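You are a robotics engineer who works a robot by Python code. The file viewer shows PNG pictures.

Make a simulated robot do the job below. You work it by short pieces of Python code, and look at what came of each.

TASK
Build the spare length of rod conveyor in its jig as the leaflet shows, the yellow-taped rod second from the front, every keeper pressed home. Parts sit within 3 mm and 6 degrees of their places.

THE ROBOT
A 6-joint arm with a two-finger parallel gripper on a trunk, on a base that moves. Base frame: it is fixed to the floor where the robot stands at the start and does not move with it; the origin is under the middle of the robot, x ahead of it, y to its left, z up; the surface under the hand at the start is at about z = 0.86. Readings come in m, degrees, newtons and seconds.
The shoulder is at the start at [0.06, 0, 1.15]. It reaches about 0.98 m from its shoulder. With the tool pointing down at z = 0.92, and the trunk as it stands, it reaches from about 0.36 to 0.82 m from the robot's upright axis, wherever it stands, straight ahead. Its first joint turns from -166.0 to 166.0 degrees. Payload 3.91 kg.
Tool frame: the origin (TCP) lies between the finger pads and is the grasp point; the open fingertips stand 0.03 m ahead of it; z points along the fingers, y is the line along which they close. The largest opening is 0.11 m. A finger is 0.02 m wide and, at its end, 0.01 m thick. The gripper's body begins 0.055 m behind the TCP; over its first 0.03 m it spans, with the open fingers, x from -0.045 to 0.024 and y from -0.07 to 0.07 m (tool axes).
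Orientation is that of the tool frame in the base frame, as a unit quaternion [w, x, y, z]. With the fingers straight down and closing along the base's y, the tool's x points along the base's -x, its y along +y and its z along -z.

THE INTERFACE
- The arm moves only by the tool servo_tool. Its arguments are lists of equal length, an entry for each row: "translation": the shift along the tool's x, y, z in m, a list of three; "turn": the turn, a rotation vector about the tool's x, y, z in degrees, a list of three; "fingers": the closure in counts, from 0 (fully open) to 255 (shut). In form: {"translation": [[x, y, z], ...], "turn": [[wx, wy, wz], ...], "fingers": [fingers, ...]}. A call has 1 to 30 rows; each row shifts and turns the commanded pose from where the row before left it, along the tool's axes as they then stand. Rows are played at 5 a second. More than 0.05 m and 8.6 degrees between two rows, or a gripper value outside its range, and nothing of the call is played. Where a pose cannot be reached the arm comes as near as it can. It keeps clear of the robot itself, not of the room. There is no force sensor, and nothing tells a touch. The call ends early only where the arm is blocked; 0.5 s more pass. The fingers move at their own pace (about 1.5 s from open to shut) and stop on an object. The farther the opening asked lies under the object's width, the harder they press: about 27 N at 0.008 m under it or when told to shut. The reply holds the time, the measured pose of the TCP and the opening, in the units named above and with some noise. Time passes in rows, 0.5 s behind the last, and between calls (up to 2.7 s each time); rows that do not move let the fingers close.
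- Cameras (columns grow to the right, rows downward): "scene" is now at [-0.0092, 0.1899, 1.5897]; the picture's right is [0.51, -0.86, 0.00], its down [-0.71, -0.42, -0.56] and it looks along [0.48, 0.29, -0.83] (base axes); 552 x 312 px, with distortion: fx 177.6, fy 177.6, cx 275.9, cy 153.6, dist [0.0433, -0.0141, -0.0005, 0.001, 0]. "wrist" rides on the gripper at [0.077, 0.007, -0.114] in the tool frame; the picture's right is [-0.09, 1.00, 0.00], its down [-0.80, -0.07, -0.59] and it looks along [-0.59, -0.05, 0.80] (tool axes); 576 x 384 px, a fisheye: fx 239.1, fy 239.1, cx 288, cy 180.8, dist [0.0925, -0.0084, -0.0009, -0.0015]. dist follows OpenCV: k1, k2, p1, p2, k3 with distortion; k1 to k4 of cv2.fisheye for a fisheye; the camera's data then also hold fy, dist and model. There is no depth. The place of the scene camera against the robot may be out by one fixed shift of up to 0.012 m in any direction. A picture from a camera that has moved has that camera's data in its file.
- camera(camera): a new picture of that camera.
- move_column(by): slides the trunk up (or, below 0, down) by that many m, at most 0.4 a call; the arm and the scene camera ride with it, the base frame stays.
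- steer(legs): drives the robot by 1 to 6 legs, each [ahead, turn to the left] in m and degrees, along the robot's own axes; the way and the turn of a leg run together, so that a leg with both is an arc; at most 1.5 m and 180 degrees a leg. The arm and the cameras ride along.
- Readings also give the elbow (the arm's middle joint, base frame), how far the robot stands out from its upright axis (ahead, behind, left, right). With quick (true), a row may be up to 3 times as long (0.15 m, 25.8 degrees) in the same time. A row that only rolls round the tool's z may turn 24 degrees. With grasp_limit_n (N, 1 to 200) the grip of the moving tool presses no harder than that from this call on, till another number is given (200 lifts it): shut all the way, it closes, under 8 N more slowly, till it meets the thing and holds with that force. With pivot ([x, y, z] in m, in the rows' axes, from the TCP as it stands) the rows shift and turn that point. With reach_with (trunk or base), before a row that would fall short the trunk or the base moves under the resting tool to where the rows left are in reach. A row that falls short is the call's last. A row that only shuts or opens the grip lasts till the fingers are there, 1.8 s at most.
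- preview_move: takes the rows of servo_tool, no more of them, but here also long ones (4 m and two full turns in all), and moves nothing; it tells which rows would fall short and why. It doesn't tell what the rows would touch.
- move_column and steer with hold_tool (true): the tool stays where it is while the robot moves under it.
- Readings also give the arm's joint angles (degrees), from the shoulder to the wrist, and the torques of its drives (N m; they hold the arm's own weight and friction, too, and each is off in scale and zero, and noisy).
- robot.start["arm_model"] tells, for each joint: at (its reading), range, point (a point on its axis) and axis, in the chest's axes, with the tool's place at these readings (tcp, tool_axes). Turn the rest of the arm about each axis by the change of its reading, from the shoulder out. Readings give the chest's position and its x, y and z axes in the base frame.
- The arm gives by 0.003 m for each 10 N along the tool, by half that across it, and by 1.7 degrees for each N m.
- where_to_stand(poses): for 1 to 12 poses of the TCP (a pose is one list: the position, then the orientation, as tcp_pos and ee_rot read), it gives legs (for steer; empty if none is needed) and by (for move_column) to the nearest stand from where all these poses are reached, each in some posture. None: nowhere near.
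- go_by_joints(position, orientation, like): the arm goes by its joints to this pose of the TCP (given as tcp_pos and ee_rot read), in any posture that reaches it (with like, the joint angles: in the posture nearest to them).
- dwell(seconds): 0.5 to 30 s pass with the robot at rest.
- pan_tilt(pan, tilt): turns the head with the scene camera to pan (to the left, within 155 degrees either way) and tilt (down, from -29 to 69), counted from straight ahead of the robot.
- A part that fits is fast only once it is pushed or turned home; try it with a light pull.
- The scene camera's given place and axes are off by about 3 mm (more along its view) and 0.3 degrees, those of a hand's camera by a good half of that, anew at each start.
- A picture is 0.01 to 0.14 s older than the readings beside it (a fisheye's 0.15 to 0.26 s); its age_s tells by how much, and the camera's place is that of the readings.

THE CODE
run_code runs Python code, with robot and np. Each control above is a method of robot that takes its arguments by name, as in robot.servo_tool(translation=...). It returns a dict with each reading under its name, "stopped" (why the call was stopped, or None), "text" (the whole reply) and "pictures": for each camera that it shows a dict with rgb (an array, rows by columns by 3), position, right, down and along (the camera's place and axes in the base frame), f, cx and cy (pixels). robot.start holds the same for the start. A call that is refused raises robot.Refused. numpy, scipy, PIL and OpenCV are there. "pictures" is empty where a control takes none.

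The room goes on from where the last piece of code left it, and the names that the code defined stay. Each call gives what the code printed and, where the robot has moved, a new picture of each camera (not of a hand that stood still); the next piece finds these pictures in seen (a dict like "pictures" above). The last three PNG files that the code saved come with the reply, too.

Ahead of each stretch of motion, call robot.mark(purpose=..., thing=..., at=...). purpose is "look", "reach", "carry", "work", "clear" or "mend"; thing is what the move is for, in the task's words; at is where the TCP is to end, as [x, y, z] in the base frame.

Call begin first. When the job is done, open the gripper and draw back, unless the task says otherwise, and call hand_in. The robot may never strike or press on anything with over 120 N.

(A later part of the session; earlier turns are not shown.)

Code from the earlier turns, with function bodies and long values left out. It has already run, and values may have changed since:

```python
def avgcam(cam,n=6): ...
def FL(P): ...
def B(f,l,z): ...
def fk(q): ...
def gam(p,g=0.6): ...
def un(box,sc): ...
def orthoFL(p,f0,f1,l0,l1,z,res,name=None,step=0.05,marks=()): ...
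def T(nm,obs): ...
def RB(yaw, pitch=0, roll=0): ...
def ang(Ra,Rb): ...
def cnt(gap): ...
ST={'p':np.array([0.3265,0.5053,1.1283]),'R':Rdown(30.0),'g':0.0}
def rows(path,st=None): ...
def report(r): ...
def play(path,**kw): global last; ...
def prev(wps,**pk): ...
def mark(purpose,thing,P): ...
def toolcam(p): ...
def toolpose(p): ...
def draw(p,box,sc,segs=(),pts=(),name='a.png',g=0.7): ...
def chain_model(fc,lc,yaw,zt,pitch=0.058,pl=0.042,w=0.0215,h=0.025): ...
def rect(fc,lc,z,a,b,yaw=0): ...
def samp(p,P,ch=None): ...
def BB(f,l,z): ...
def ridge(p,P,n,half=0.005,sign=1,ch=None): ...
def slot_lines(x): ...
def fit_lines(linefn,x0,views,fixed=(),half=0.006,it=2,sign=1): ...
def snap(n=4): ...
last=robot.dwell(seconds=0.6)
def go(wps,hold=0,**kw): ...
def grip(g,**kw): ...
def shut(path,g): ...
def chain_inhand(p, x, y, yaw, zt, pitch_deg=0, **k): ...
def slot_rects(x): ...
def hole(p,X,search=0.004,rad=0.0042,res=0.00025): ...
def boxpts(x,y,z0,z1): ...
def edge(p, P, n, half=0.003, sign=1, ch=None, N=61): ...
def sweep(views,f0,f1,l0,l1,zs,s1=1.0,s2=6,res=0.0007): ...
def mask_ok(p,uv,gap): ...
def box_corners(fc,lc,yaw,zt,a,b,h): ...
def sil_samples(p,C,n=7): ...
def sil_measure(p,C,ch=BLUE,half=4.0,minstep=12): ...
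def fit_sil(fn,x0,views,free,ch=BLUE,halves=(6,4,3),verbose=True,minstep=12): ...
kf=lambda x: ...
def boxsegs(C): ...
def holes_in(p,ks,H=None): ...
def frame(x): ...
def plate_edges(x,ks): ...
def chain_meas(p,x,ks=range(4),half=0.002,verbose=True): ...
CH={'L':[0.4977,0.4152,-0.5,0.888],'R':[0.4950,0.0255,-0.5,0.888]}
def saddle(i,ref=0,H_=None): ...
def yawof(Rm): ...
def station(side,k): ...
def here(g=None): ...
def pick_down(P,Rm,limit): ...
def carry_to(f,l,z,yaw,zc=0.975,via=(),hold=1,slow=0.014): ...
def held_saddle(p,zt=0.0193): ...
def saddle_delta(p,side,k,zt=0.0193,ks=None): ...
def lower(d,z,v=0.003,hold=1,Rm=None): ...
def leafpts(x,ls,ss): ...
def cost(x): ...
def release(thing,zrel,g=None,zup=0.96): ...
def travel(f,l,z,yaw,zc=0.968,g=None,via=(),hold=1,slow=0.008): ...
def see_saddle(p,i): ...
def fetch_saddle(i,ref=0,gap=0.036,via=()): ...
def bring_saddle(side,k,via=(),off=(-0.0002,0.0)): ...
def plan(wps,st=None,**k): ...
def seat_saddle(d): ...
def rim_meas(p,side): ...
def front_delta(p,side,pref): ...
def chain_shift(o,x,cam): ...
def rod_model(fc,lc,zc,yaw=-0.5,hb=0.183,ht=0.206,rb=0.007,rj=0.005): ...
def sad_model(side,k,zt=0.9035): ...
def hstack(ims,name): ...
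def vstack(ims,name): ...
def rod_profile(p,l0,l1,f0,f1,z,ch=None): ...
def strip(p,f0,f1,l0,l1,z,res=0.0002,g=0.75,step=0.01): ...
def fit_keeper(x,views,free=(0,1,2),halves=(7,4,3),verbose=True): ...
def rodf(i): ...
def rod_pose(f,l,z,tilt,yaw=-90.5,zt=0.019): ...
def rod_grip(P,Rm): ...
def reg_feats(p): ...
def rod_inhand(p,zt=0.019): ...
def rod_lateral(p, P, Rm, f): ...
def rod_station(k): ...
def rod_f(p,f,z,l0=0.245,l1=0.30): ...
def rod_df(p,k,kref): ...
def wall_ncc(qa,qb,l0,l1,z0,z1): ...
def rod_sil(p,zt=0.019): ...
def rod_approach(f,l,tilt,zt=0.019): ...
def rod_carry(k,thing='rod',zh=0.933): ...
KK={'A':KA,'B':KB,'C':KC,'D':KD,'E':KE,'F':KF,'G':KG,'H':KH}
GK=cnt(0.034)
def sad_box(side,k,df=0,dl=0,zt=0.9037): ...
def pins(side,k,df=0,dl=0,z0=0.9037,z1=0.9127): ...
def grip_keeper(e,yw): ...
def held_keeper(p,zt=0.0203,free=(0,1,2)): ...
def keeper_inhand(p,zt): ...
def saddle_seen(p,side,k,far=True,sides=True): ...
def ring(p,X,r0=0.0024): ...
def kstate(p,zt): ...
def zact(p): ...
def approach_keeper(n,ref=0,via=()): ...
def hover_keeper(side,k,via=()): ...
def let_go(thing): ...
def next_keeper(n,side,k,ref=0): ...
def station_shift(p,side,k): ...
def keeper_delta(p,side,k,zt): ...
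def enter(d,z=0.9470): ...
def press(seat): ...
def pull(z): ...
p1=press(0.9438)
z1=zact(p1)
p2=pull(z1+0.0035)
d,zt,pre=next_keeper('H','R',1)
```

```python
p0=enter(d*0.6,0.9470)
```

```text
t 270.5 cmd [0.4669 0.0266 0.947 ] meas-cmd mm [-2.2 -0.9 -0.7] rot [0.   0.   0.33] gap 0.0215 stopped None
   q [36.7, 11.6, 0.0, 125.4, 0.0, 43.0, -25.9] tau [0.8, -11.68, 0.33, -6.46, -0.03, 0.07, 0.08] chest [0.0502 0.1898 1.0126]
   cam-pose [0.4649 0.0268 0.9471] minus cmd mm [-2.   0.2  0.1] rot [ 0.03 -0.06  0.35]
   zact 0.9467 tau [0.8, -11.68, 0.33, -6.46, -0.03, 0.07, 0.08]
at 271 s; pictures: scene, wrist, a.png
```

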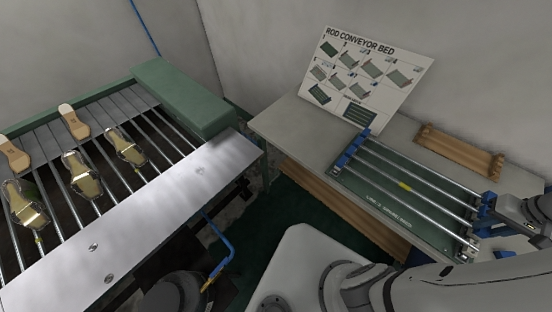

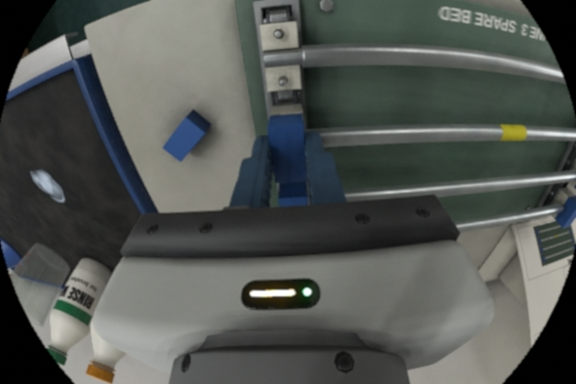

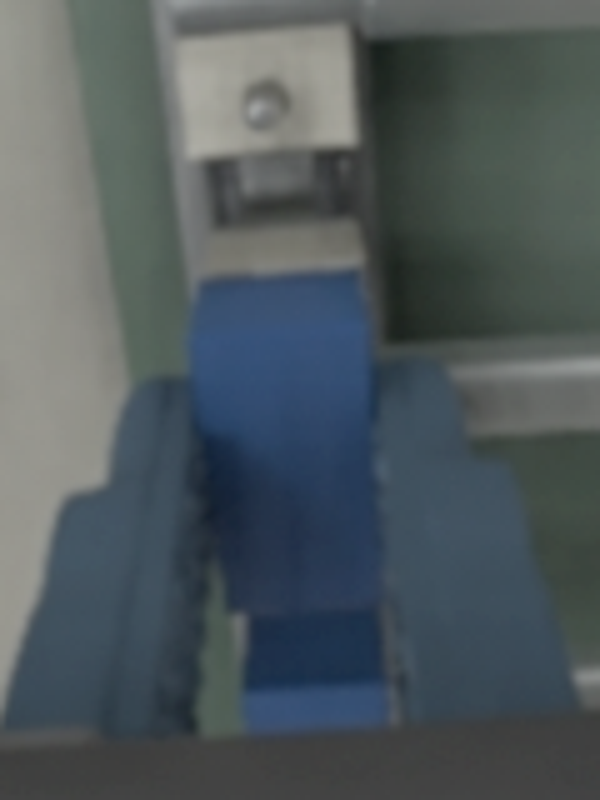

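```python
p1=press(0.9438); z1=zact(p1)
p2=pull(z1+0.0035)
```

```text
t 271.8 cmd [0.4669 0.0266 0.9313] meas-cmd mm [-2.1 -0.1 13.1] rot [-0.08 -0.45  0.33] gap 0.0214 stopped None
   q [36.7, 12.0, 0.0, 125.6, 0.1, 42.1, -25.9] tau [0.75, 0.66, 0.2, 1.98, -0.14, -0.24, 0.0] chest [0.0473 0.1923 1.0121]
   cam-pose [0.4652 0.0272 0.9438] minus cmd mm [-1.7  0.5 12.5] rot [-0.09 -0.49  0.28]
   pressed zact 0.9441 tau [0.75, 0.66, 0.2, 1.98, -0.14, -0.24, 0.0]
t 273.0 cmd [0.4669 0.0266 0.9476] meas-cmd mm [-2.3 -0.4 -3.3] rot [-0.13 -0.09  0.21] gap 0.0214 stopped None
   q [36.6, 11.7, 0.0, 125.5, -0.1, 42.6, -25.7] tau [0.64, -14.12, 0.46, -7.97, 0.06, 0.33, 0.02] chest [0.0493 0.1902 1.0114]
   cam-pose [0.465  0.0269 0.9463] minus cmd mm [-1.9  0.2 -1.3] rot [-0.03 -0.08  0.28]
   pulled zact 0.9453 tau [0.64, -14.12, 0.46, -7.97, 0.06, 0.33, 0.02]
at 273 s; pictures: scene, wrist, a.png, b.png
```

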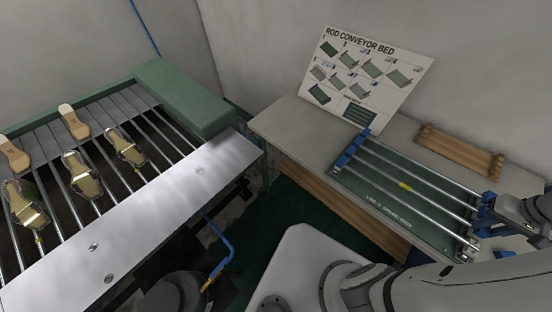

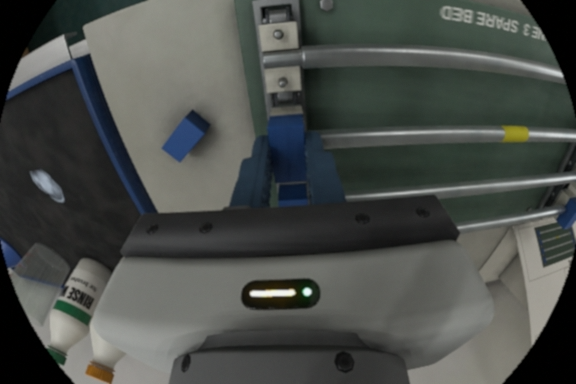

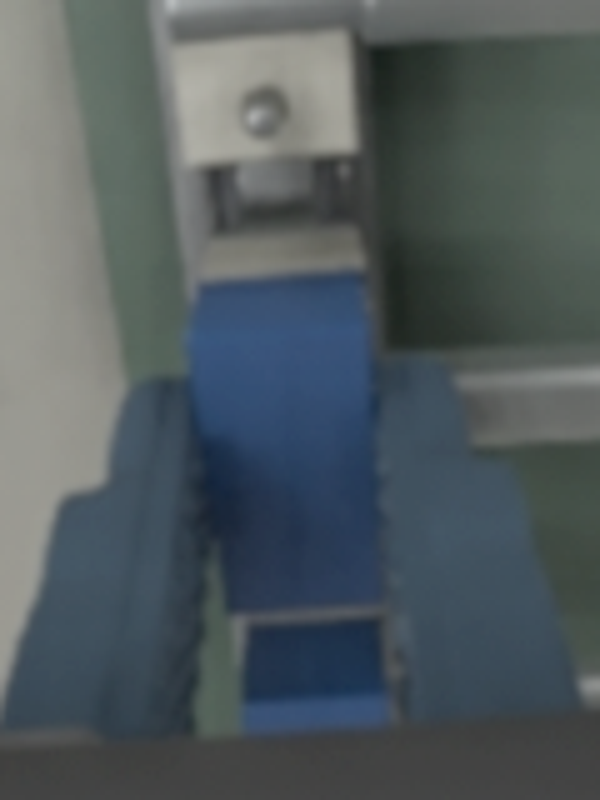

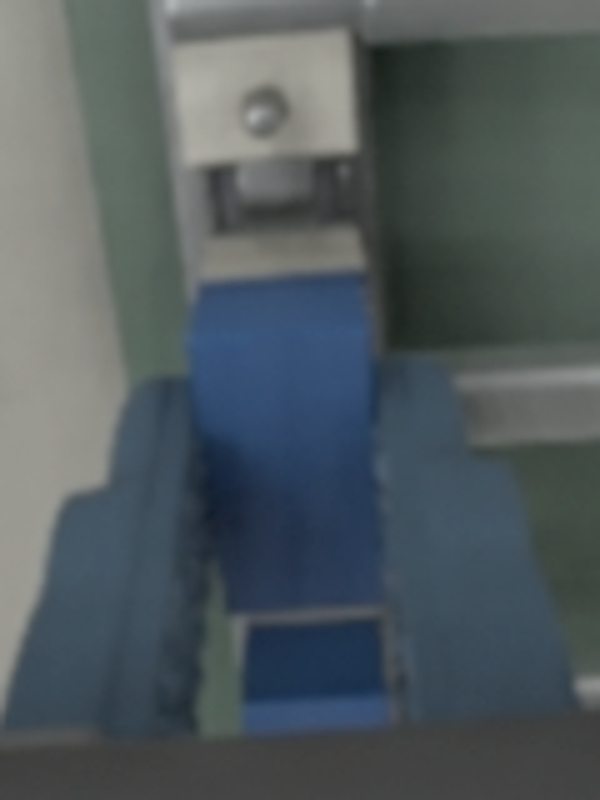

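```python
d,zt,pre=next_keeper('G','R',0)
print(last['joint torques'])
```

```text
t 273.8 cmd [0.4669 0.0266 0.9476] meas-cmd mm [-1.5 -0.2 -0.9] rot [-0.13 -0.09  0.21] gap 0.0345 stopped None
   q [36.6, 11.6, 0.0, 125.4, 0.0, 42.9, -25.7] tau [0.58, -11.95, 0.02, -6.11, -0.03, 0.33, 0.03] chest [0.0491 0.1904 1.0116]
t 276.7 cmd [ 0.4701 -0.0672  0.919 ] meas-cmd mm [-1.8 -0.8 -1.4] rot [ 0.04  0.25 -0.04] gap 0.0345 stopped None
   q [47.3, 20.6, 0.0, 117.5, 0.0, 42.2, 15.4] tau [0.34, -15.41, 0.12, -5.69, -0.09, 0.26, 0.05] chest [0.0489 0.1905 1.0115]
   cam-pose [ 0.4682 -0.0678  0.9184] minus cmd mm [-1.9 -0.6 -0.6] rot [ 0.12  0.22 -0.03]
  fit [  0.4681  -0.0681 -52.2691   0.879    0.0412   0.0212   0.02  ] n/res [(85, 0.27)]
   keeper from tool [-0.17 -0.31  0.  ] yaw -0.14
t 278.2 cmd [ 0.4699 -0.0675  0.8987] meas-cmd mm [ 0.7 -1.1 -1.1] rot [0.04 0.25 0.1 ] gap 0.0214 stopped None
   q [47.3, 22.7, 0.0, 118.3, 0.0, 39.2, 15.4] tau [0.62, -15.83, -0.04, -5.77, -0.04, 0.27, 0.01] chest [0.0491 0.1904 1.0115]
   cam-pose [ 0.4692 -0.0684  0.898 ] minus cmd mm [-0.7 -0.9 -0.7] rot [0.19 0.29 0.24]
   zt 0.0188
t 281.9 cmd [0.4086 0.0274 0.9575] meas-cmd mm [-1.9  0.2 -2.1] rot [-0.11  0.02 -0.37] gap 0.0214 stopped None
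   q [40.6, 4.3, 0.0, 133.1, -0.3, 42.6, -29.1] tau [0.56, -9.32, 0.33, -6.17, -0.12, 0.33, 0.14] chest [0.049  0.1904 1.0115]
   cam-pose [0.4078 0.0279 0.958 ] minus cmd mm [-0.8  0.5  0.5] rot [-0.24  0.07 -0.29]
   keeper near 20.57 far -19.07 (len 39.63) sides 10.59 -11.26
   own {'e-1': (-0.41, 0.34), 'y': 0.0, 'w': 23.26} 
   shift [-0.16 -0.09] delta [ 1.07 -0.8   0.  ]
[0.56, -9.32, 0.33, -6.17, -0.12, 0.33, 0.14]
at 282 s; pictures: scene, wrist, a.png
```

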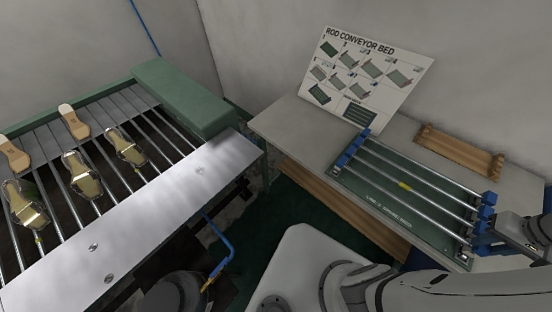

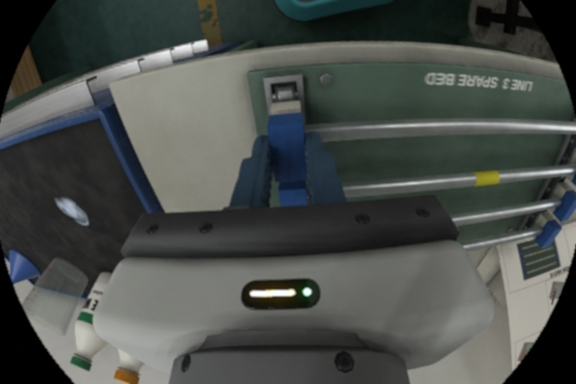

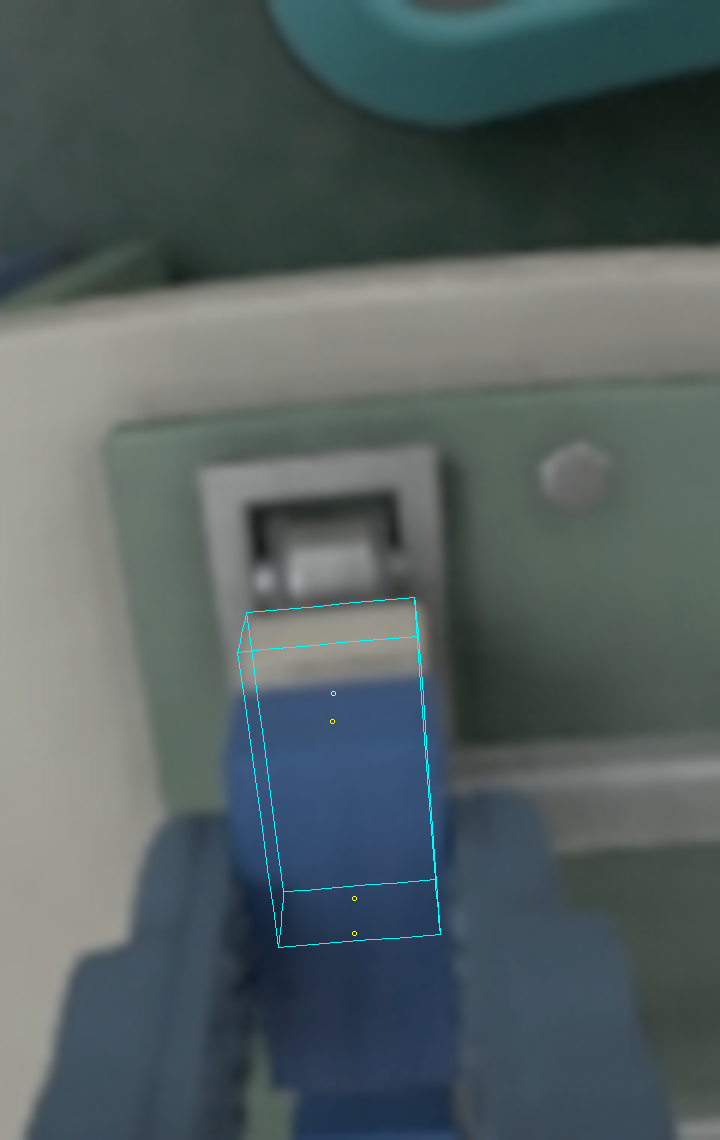

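```python
p0=enter(B(0.0012,-0.0006,0),0.9472)
```

```text
t 283.4 cmd [0.4098 0.0268 0.9472] meas-cmd mm [-2.2 -0.4 -0.7] rot [-0.23  0.04 -0.37] gap 0.0214 stopped None
   q [40.6, 5.6, 0.0, 133.6, -0.3, 40.9, -29.0] tau [0.71, -9.62, 0.24, -5.84, -0.07, 0.21, 0.07] chest [0.049  0.1904 1.0115]
   cam-pose [0.4079 0.0274 0.9476] minus cmd mm [-1.9  0.6  0.4] rot [-0.17  0.05 -0.28]
   zact 0.947 tau [0.71, -9.62, 0.24, -5.84, -0.07, 0.21, 0.07]
at 283 s; pictures: scene, wrist, a.png
```

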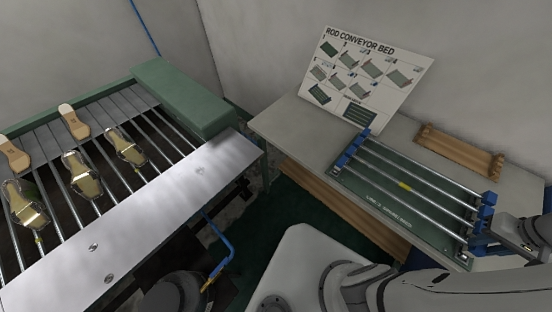

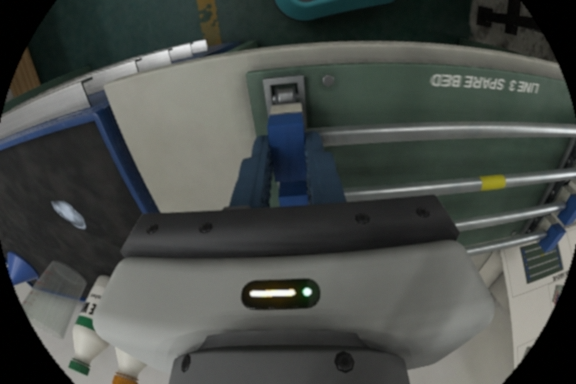

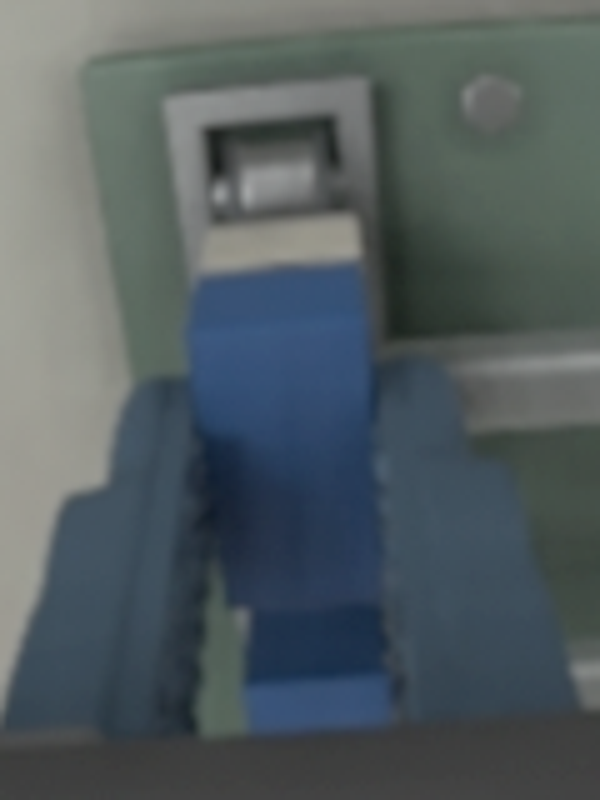

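```python
p1=press(0.9440); z1=zact(p1)
p2=pull(z1+0.0035)
```

```text
t 284.7 cmd [0.4098 0.0268 0.9315] meas-cmd mm [-2.5  1.1 12.6] rot [-0.27 -0.19 -0.26] gap 0.0215 stopped None
   q [40.7, 6.0, 0.0, 133.7, -0.2, 40.1, -29.2] tau [0.63, 2.15, 0.29, 2.07, -0.09, -0.52, 0.0] chest [0.0475 0.1918 1.013 ]
   cam-pose [0.4078 0.0268 0.946 ] minus cmd mm [-2.   0.1 14.5] rot [-0.41 -0.32 -0.3 ]
   pressed zact 0.945 tau [0.63, 2.15, 0.29, 2.07, -0.09, -0.52, 0.0]
t 285.9 cmd [0.4098 0.0268 0.9485] meas-cmd mm [-1.2  0.7 -3.2] rot [-0.19  0.27 -0.26] gap 0.0212 stopped None
   q [40.6, 5.6, 0.0, 133.5, -0.4, 41.0, -28.9] tau [0.22, -11.32, 0.36, -7.92, -0.1, 0.31, 0.1] chest [0.0497 0.1903 1.0121]
   cam-pose [0.4087 0.0274 0.9473] minus cmd mm [-1.1  0.6 -1.3] rot [-0.18  0.27 -0.33]
   pulled zact 0.9463 tau [0.22, -11.32, 0.36, -7.92, -0.1, 0.31, 0.1]
at 286 s; pictures: scene, wrist, a.png, b.png
```

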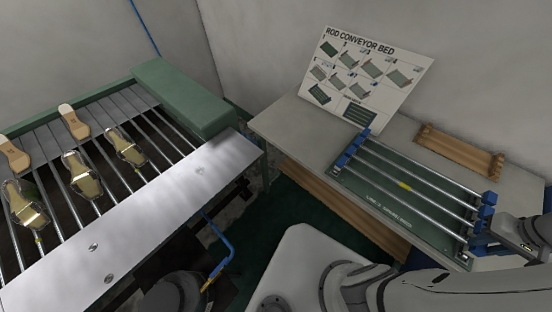

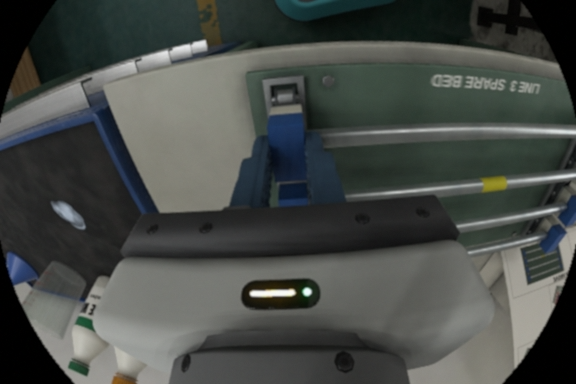

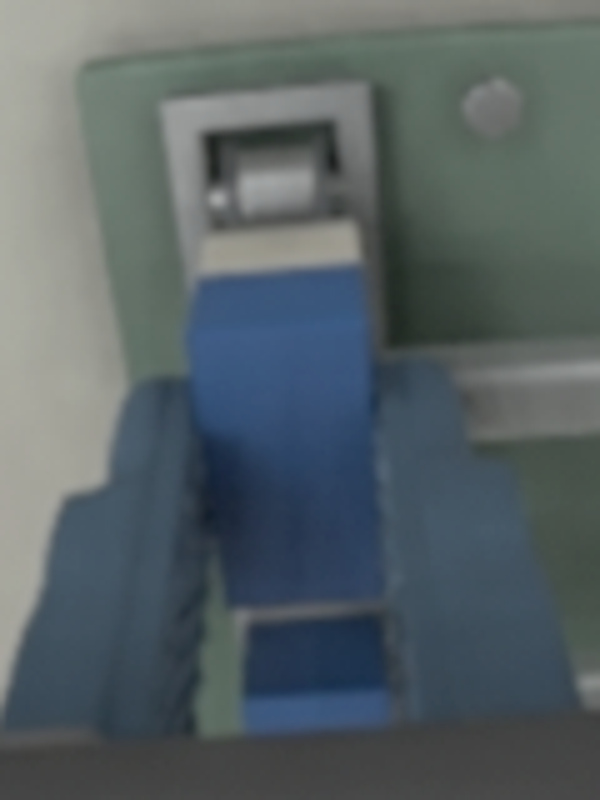

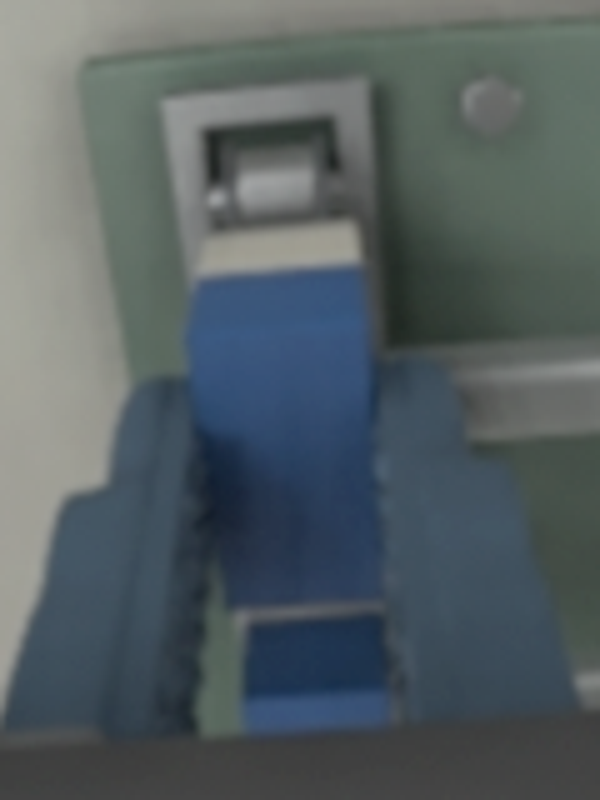

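```python
E=B(0.45,0.20,1.09); mark('clear','keeper',E)
P=ST['p'].copy(); P[2]=0.9458
play([dict(p=P,R=ST['R'],g=ST['g']),dict(p=P,R=ST['R'],g=GK)])
U=P.copy(); U[2]=1.0
go([dict(p=U,g=GK,r=0.03),dict(p=E,R=RB(-0.5),g=0)],hold=2)
pf=snap(8)
from PIL import Image
Image.fromarray(np.clip(pf['rgb'],0,255).astype(np.uint8)).crop((60,0,516,230)).resize((1368,690),Image.LANCZOS).save('a.png')
```

```text
t 287.0 cmd [0.4098 0.0268 0.9458] meas-cmd mm [-2.1  0.6 -0.9] rot [ 0.02  0.11 -0.03] gap 0.0347 stopped None
   q [40.7, 5.8, 0.0, 133.6, -0.1, 40.7, -29.5] tau [1.03, -9.79, 0.22, -5.87, -0.09, 0.29, 0.06] chest [0.0494 0.1904 1.0122]
t 289.1 cmd [0.45 0.2  1.09] meas-cmd mm [-0.2 -0.6  0.3] rot [-0.05  0.36 -0.26] gap 0.11 stopped None
   q [10.9, -6.9, 0.0, 121.3, -0.1, 65.8, 0.3] tau [1.01, -6.53, 0.05, -7.43, -0.01, 0.19, 0.03] chest [0.0494 0.1904 1.0122]
   cam-pose [0.4493 0.199  1.0914] minus cmd mm [-0.7 -1.   1.4] rot [-0.06  0.26 -0.03]
at 289 s; pictures: scene, wrist, a.png
```

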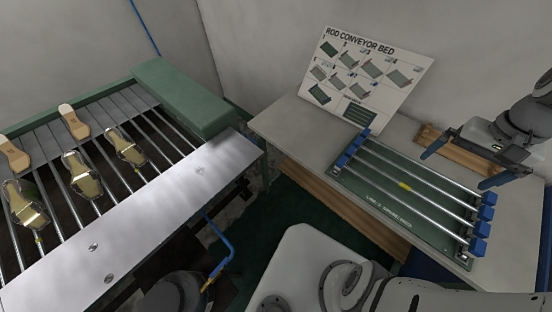

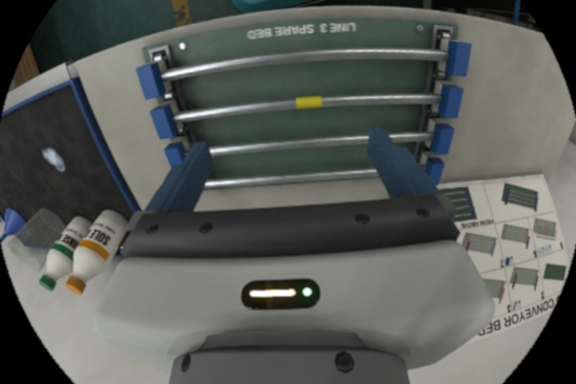

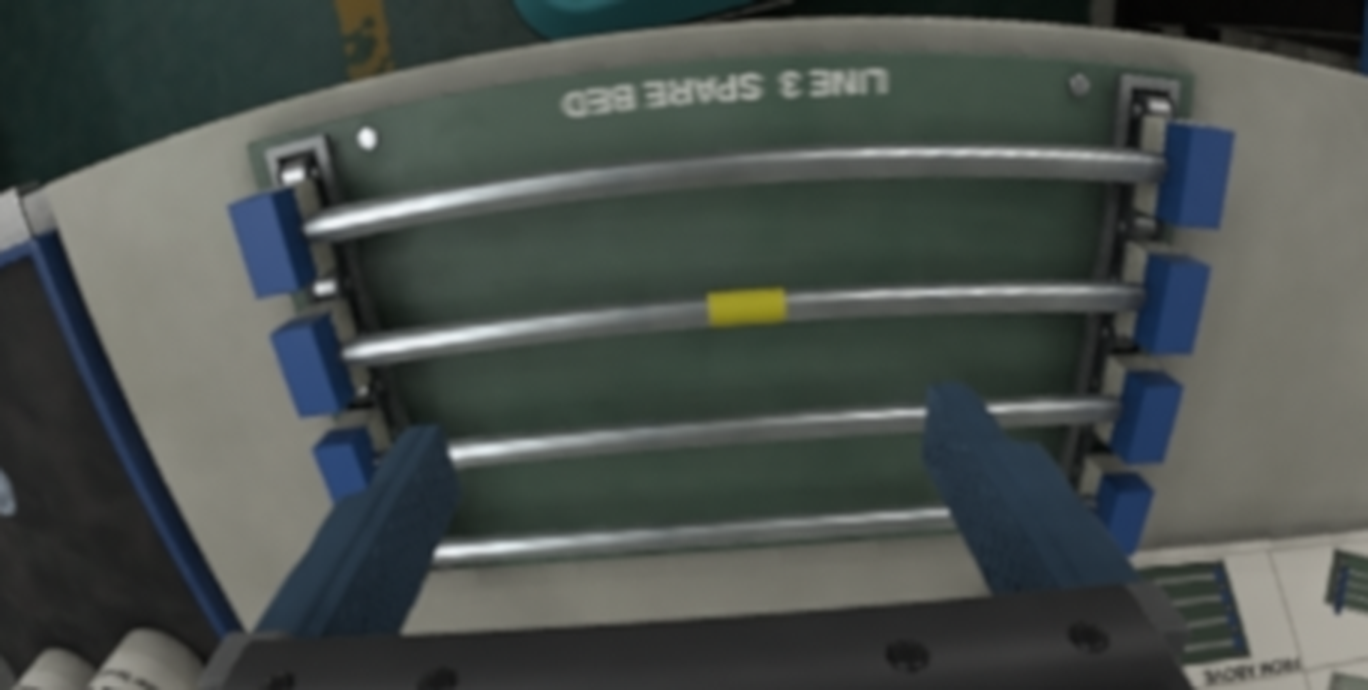

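```python
def kb(side,k):
    c=FL(station(side,k)); return box_corners(c[0]-0.0005,c[1],-0.5,0.924,0.0415,0.0215,0.02)
sg=[(s_,(255,255,0)) for sd in 'LR' for k in range(4) for s_ in boxsegs(kb(sd,k))]
iL=draw(pf,(400,20,500,200),6,sg,name=None); iR=draw(pf,(120,35,220,215),6,sg,name=None)
im=Image.new('RGB',(iL.width+iR.width,iL.height)); im.paste(iR,(0,0)); im.paste(iL,(iR.width,0)); im.save('a.png')
ps=avgcam('scene',10)
draw(ps,(310,105,520,280),6,[],name='b.png')
for sd in 'LR':
    for k in range(4):
        c=FL(station(sd,k))
        try:
            print(sd,k,c[:2].round(4),end=' '); fit_keeper([c[0],c[1],-0.5,0.924],[pf],free=(0,1))
        except Exception as ex: print(ex)
Image.fromarray(robot.start['pictures']['scene']['rgb']).resize((1104,624),Image.LANCZOS).save('c.png')
```

```text
L 0 [0.4111 0.417 ]   fit [ 0.4128  0.4195 -0.5     0.924   0.0412  0.0212  0.02  ] n/res [(51, 0.11)]
L 1 [0.4691 0.4165]   fit [ 0.4721  0.4188 -0.5     0.924   0.0412  0.0212  0.02  ] n/res [(48, 0.18)]
L 2 [0.5271 0.4159]   fit [ 0.5304  0.4185 -0.5     0.924   0.0412  0.0212  0.02  ] n/res [(43, 0.14)]
L 3 [0.5851 0.4154]   fit [ 0.5892  0.4181 -0.5     0.924   0.0412  0.0212  0.02  ] n/res [(8, 0.17)]
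R 0 [0.4091 0.0267]   fit [ 0.4099  0.026  -0.5     0.924   0.0412  0.0212  0.02  ] n/res [(53, 0.1)]
R 1 [0.4671 0.0262]   fit [ 0.4688  0.0257 -0.5     0.924   0.0412  0.0212  0.02  ] n/res [(48, 0.13)]
R 2 [0.5251 0.0256]   fit [ 0.5272  0.0254 -0.5     0.924   0.0412  0.0212  0.02  ] n/res [(14, 0.04)]
R 3 [0.5831 0.0251] need at least one array to concatenate
at 289 s; pictures: a.png, b.png, c.png
```

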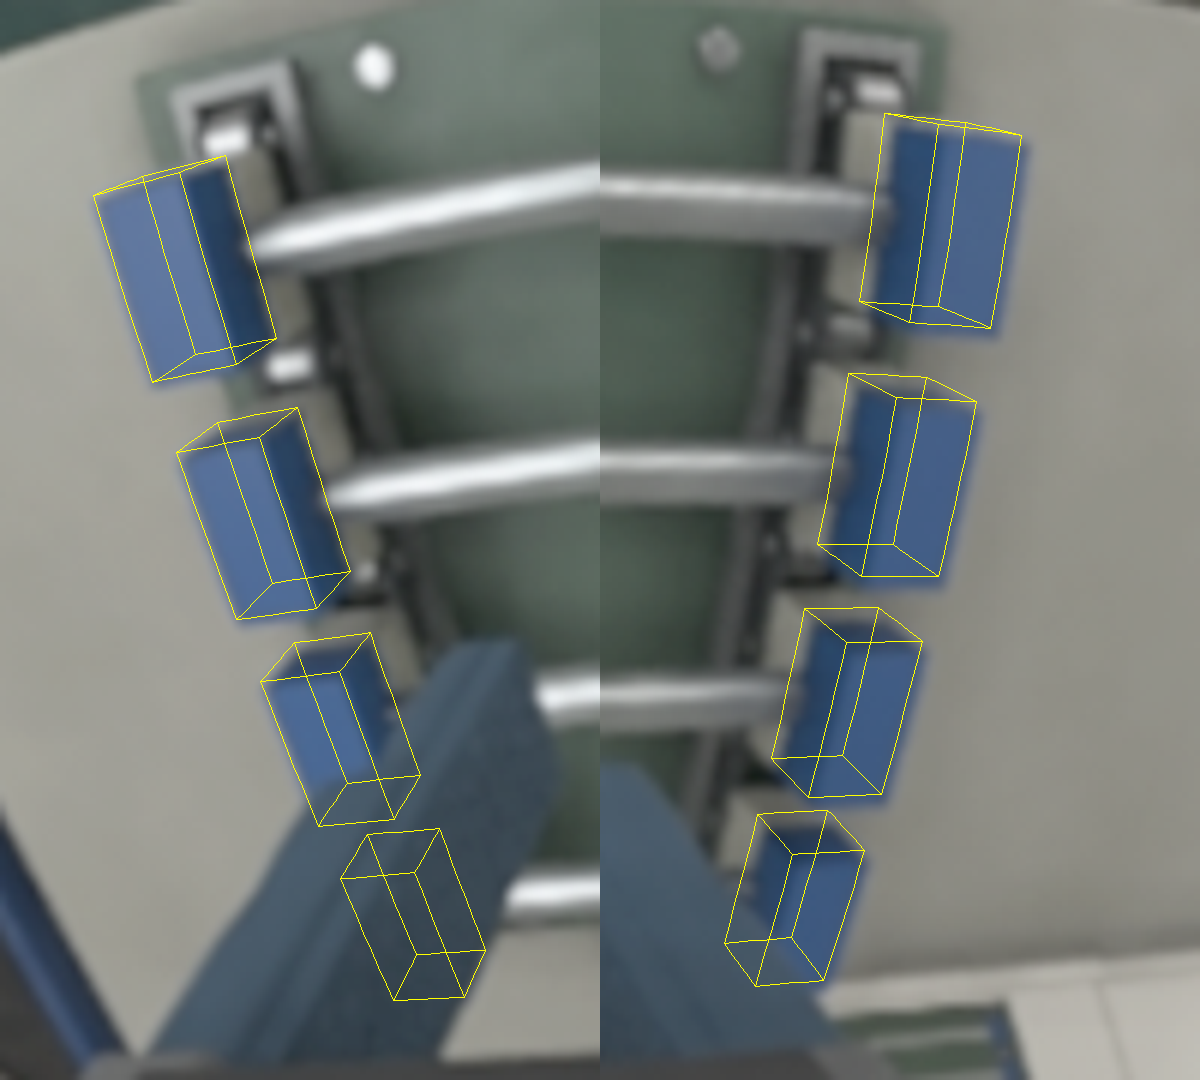

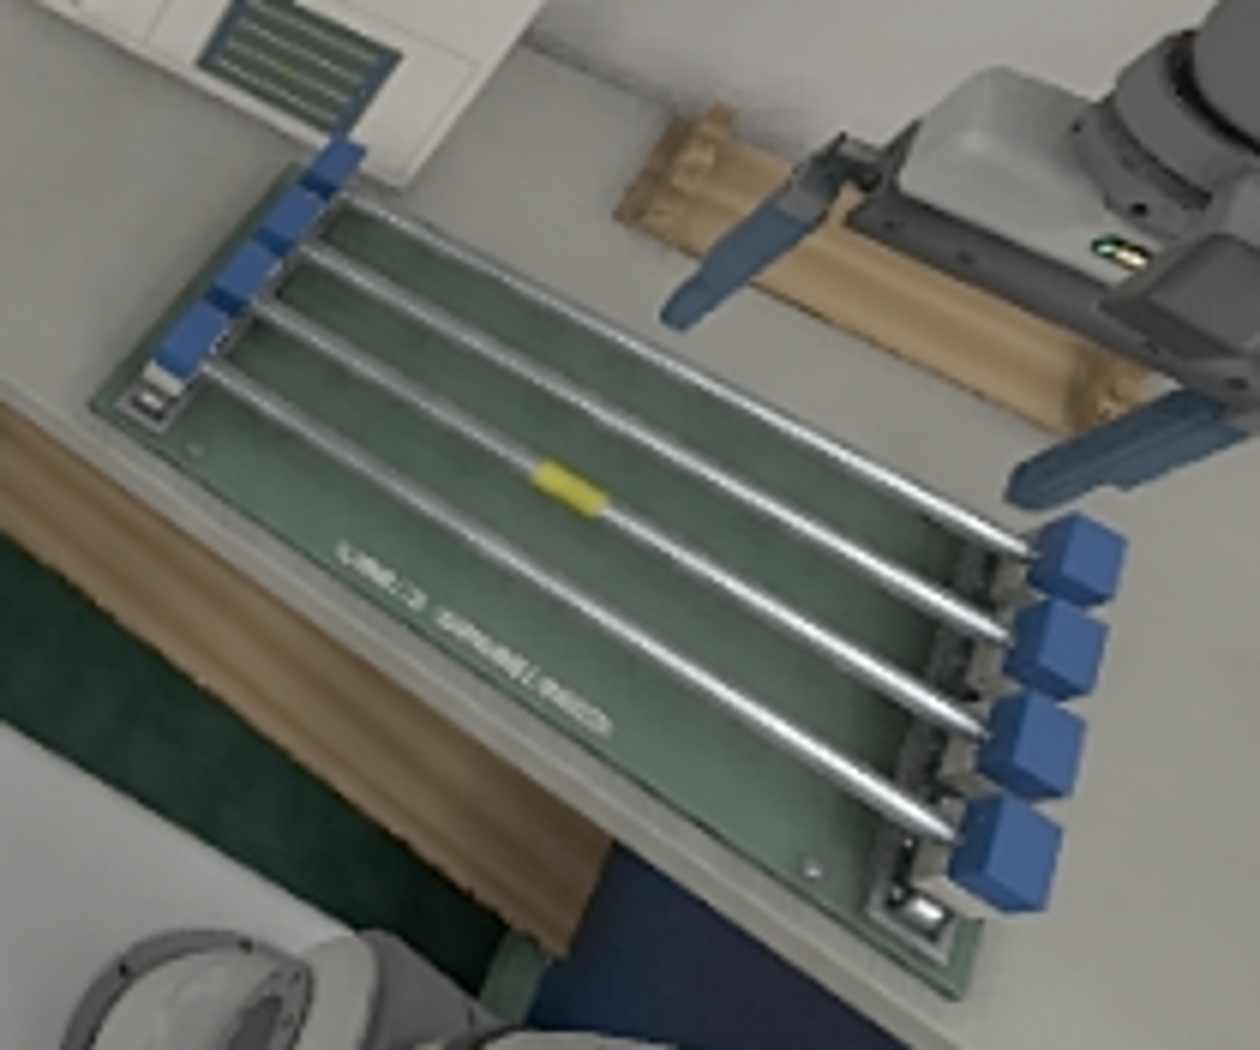

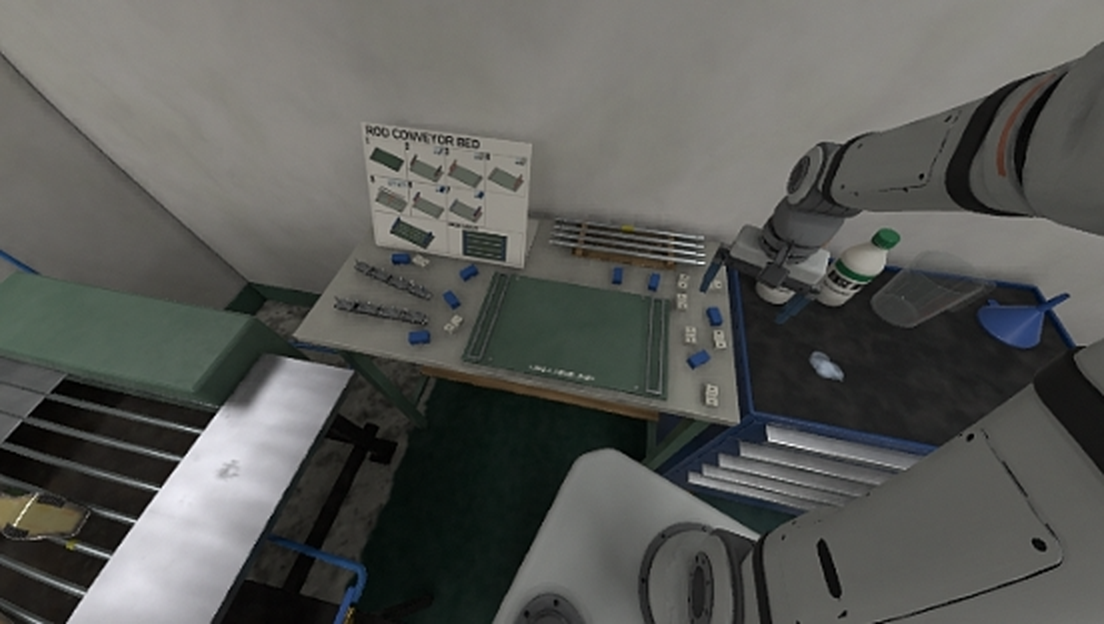

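Request:
hand_in()

```text
Handed in.
```

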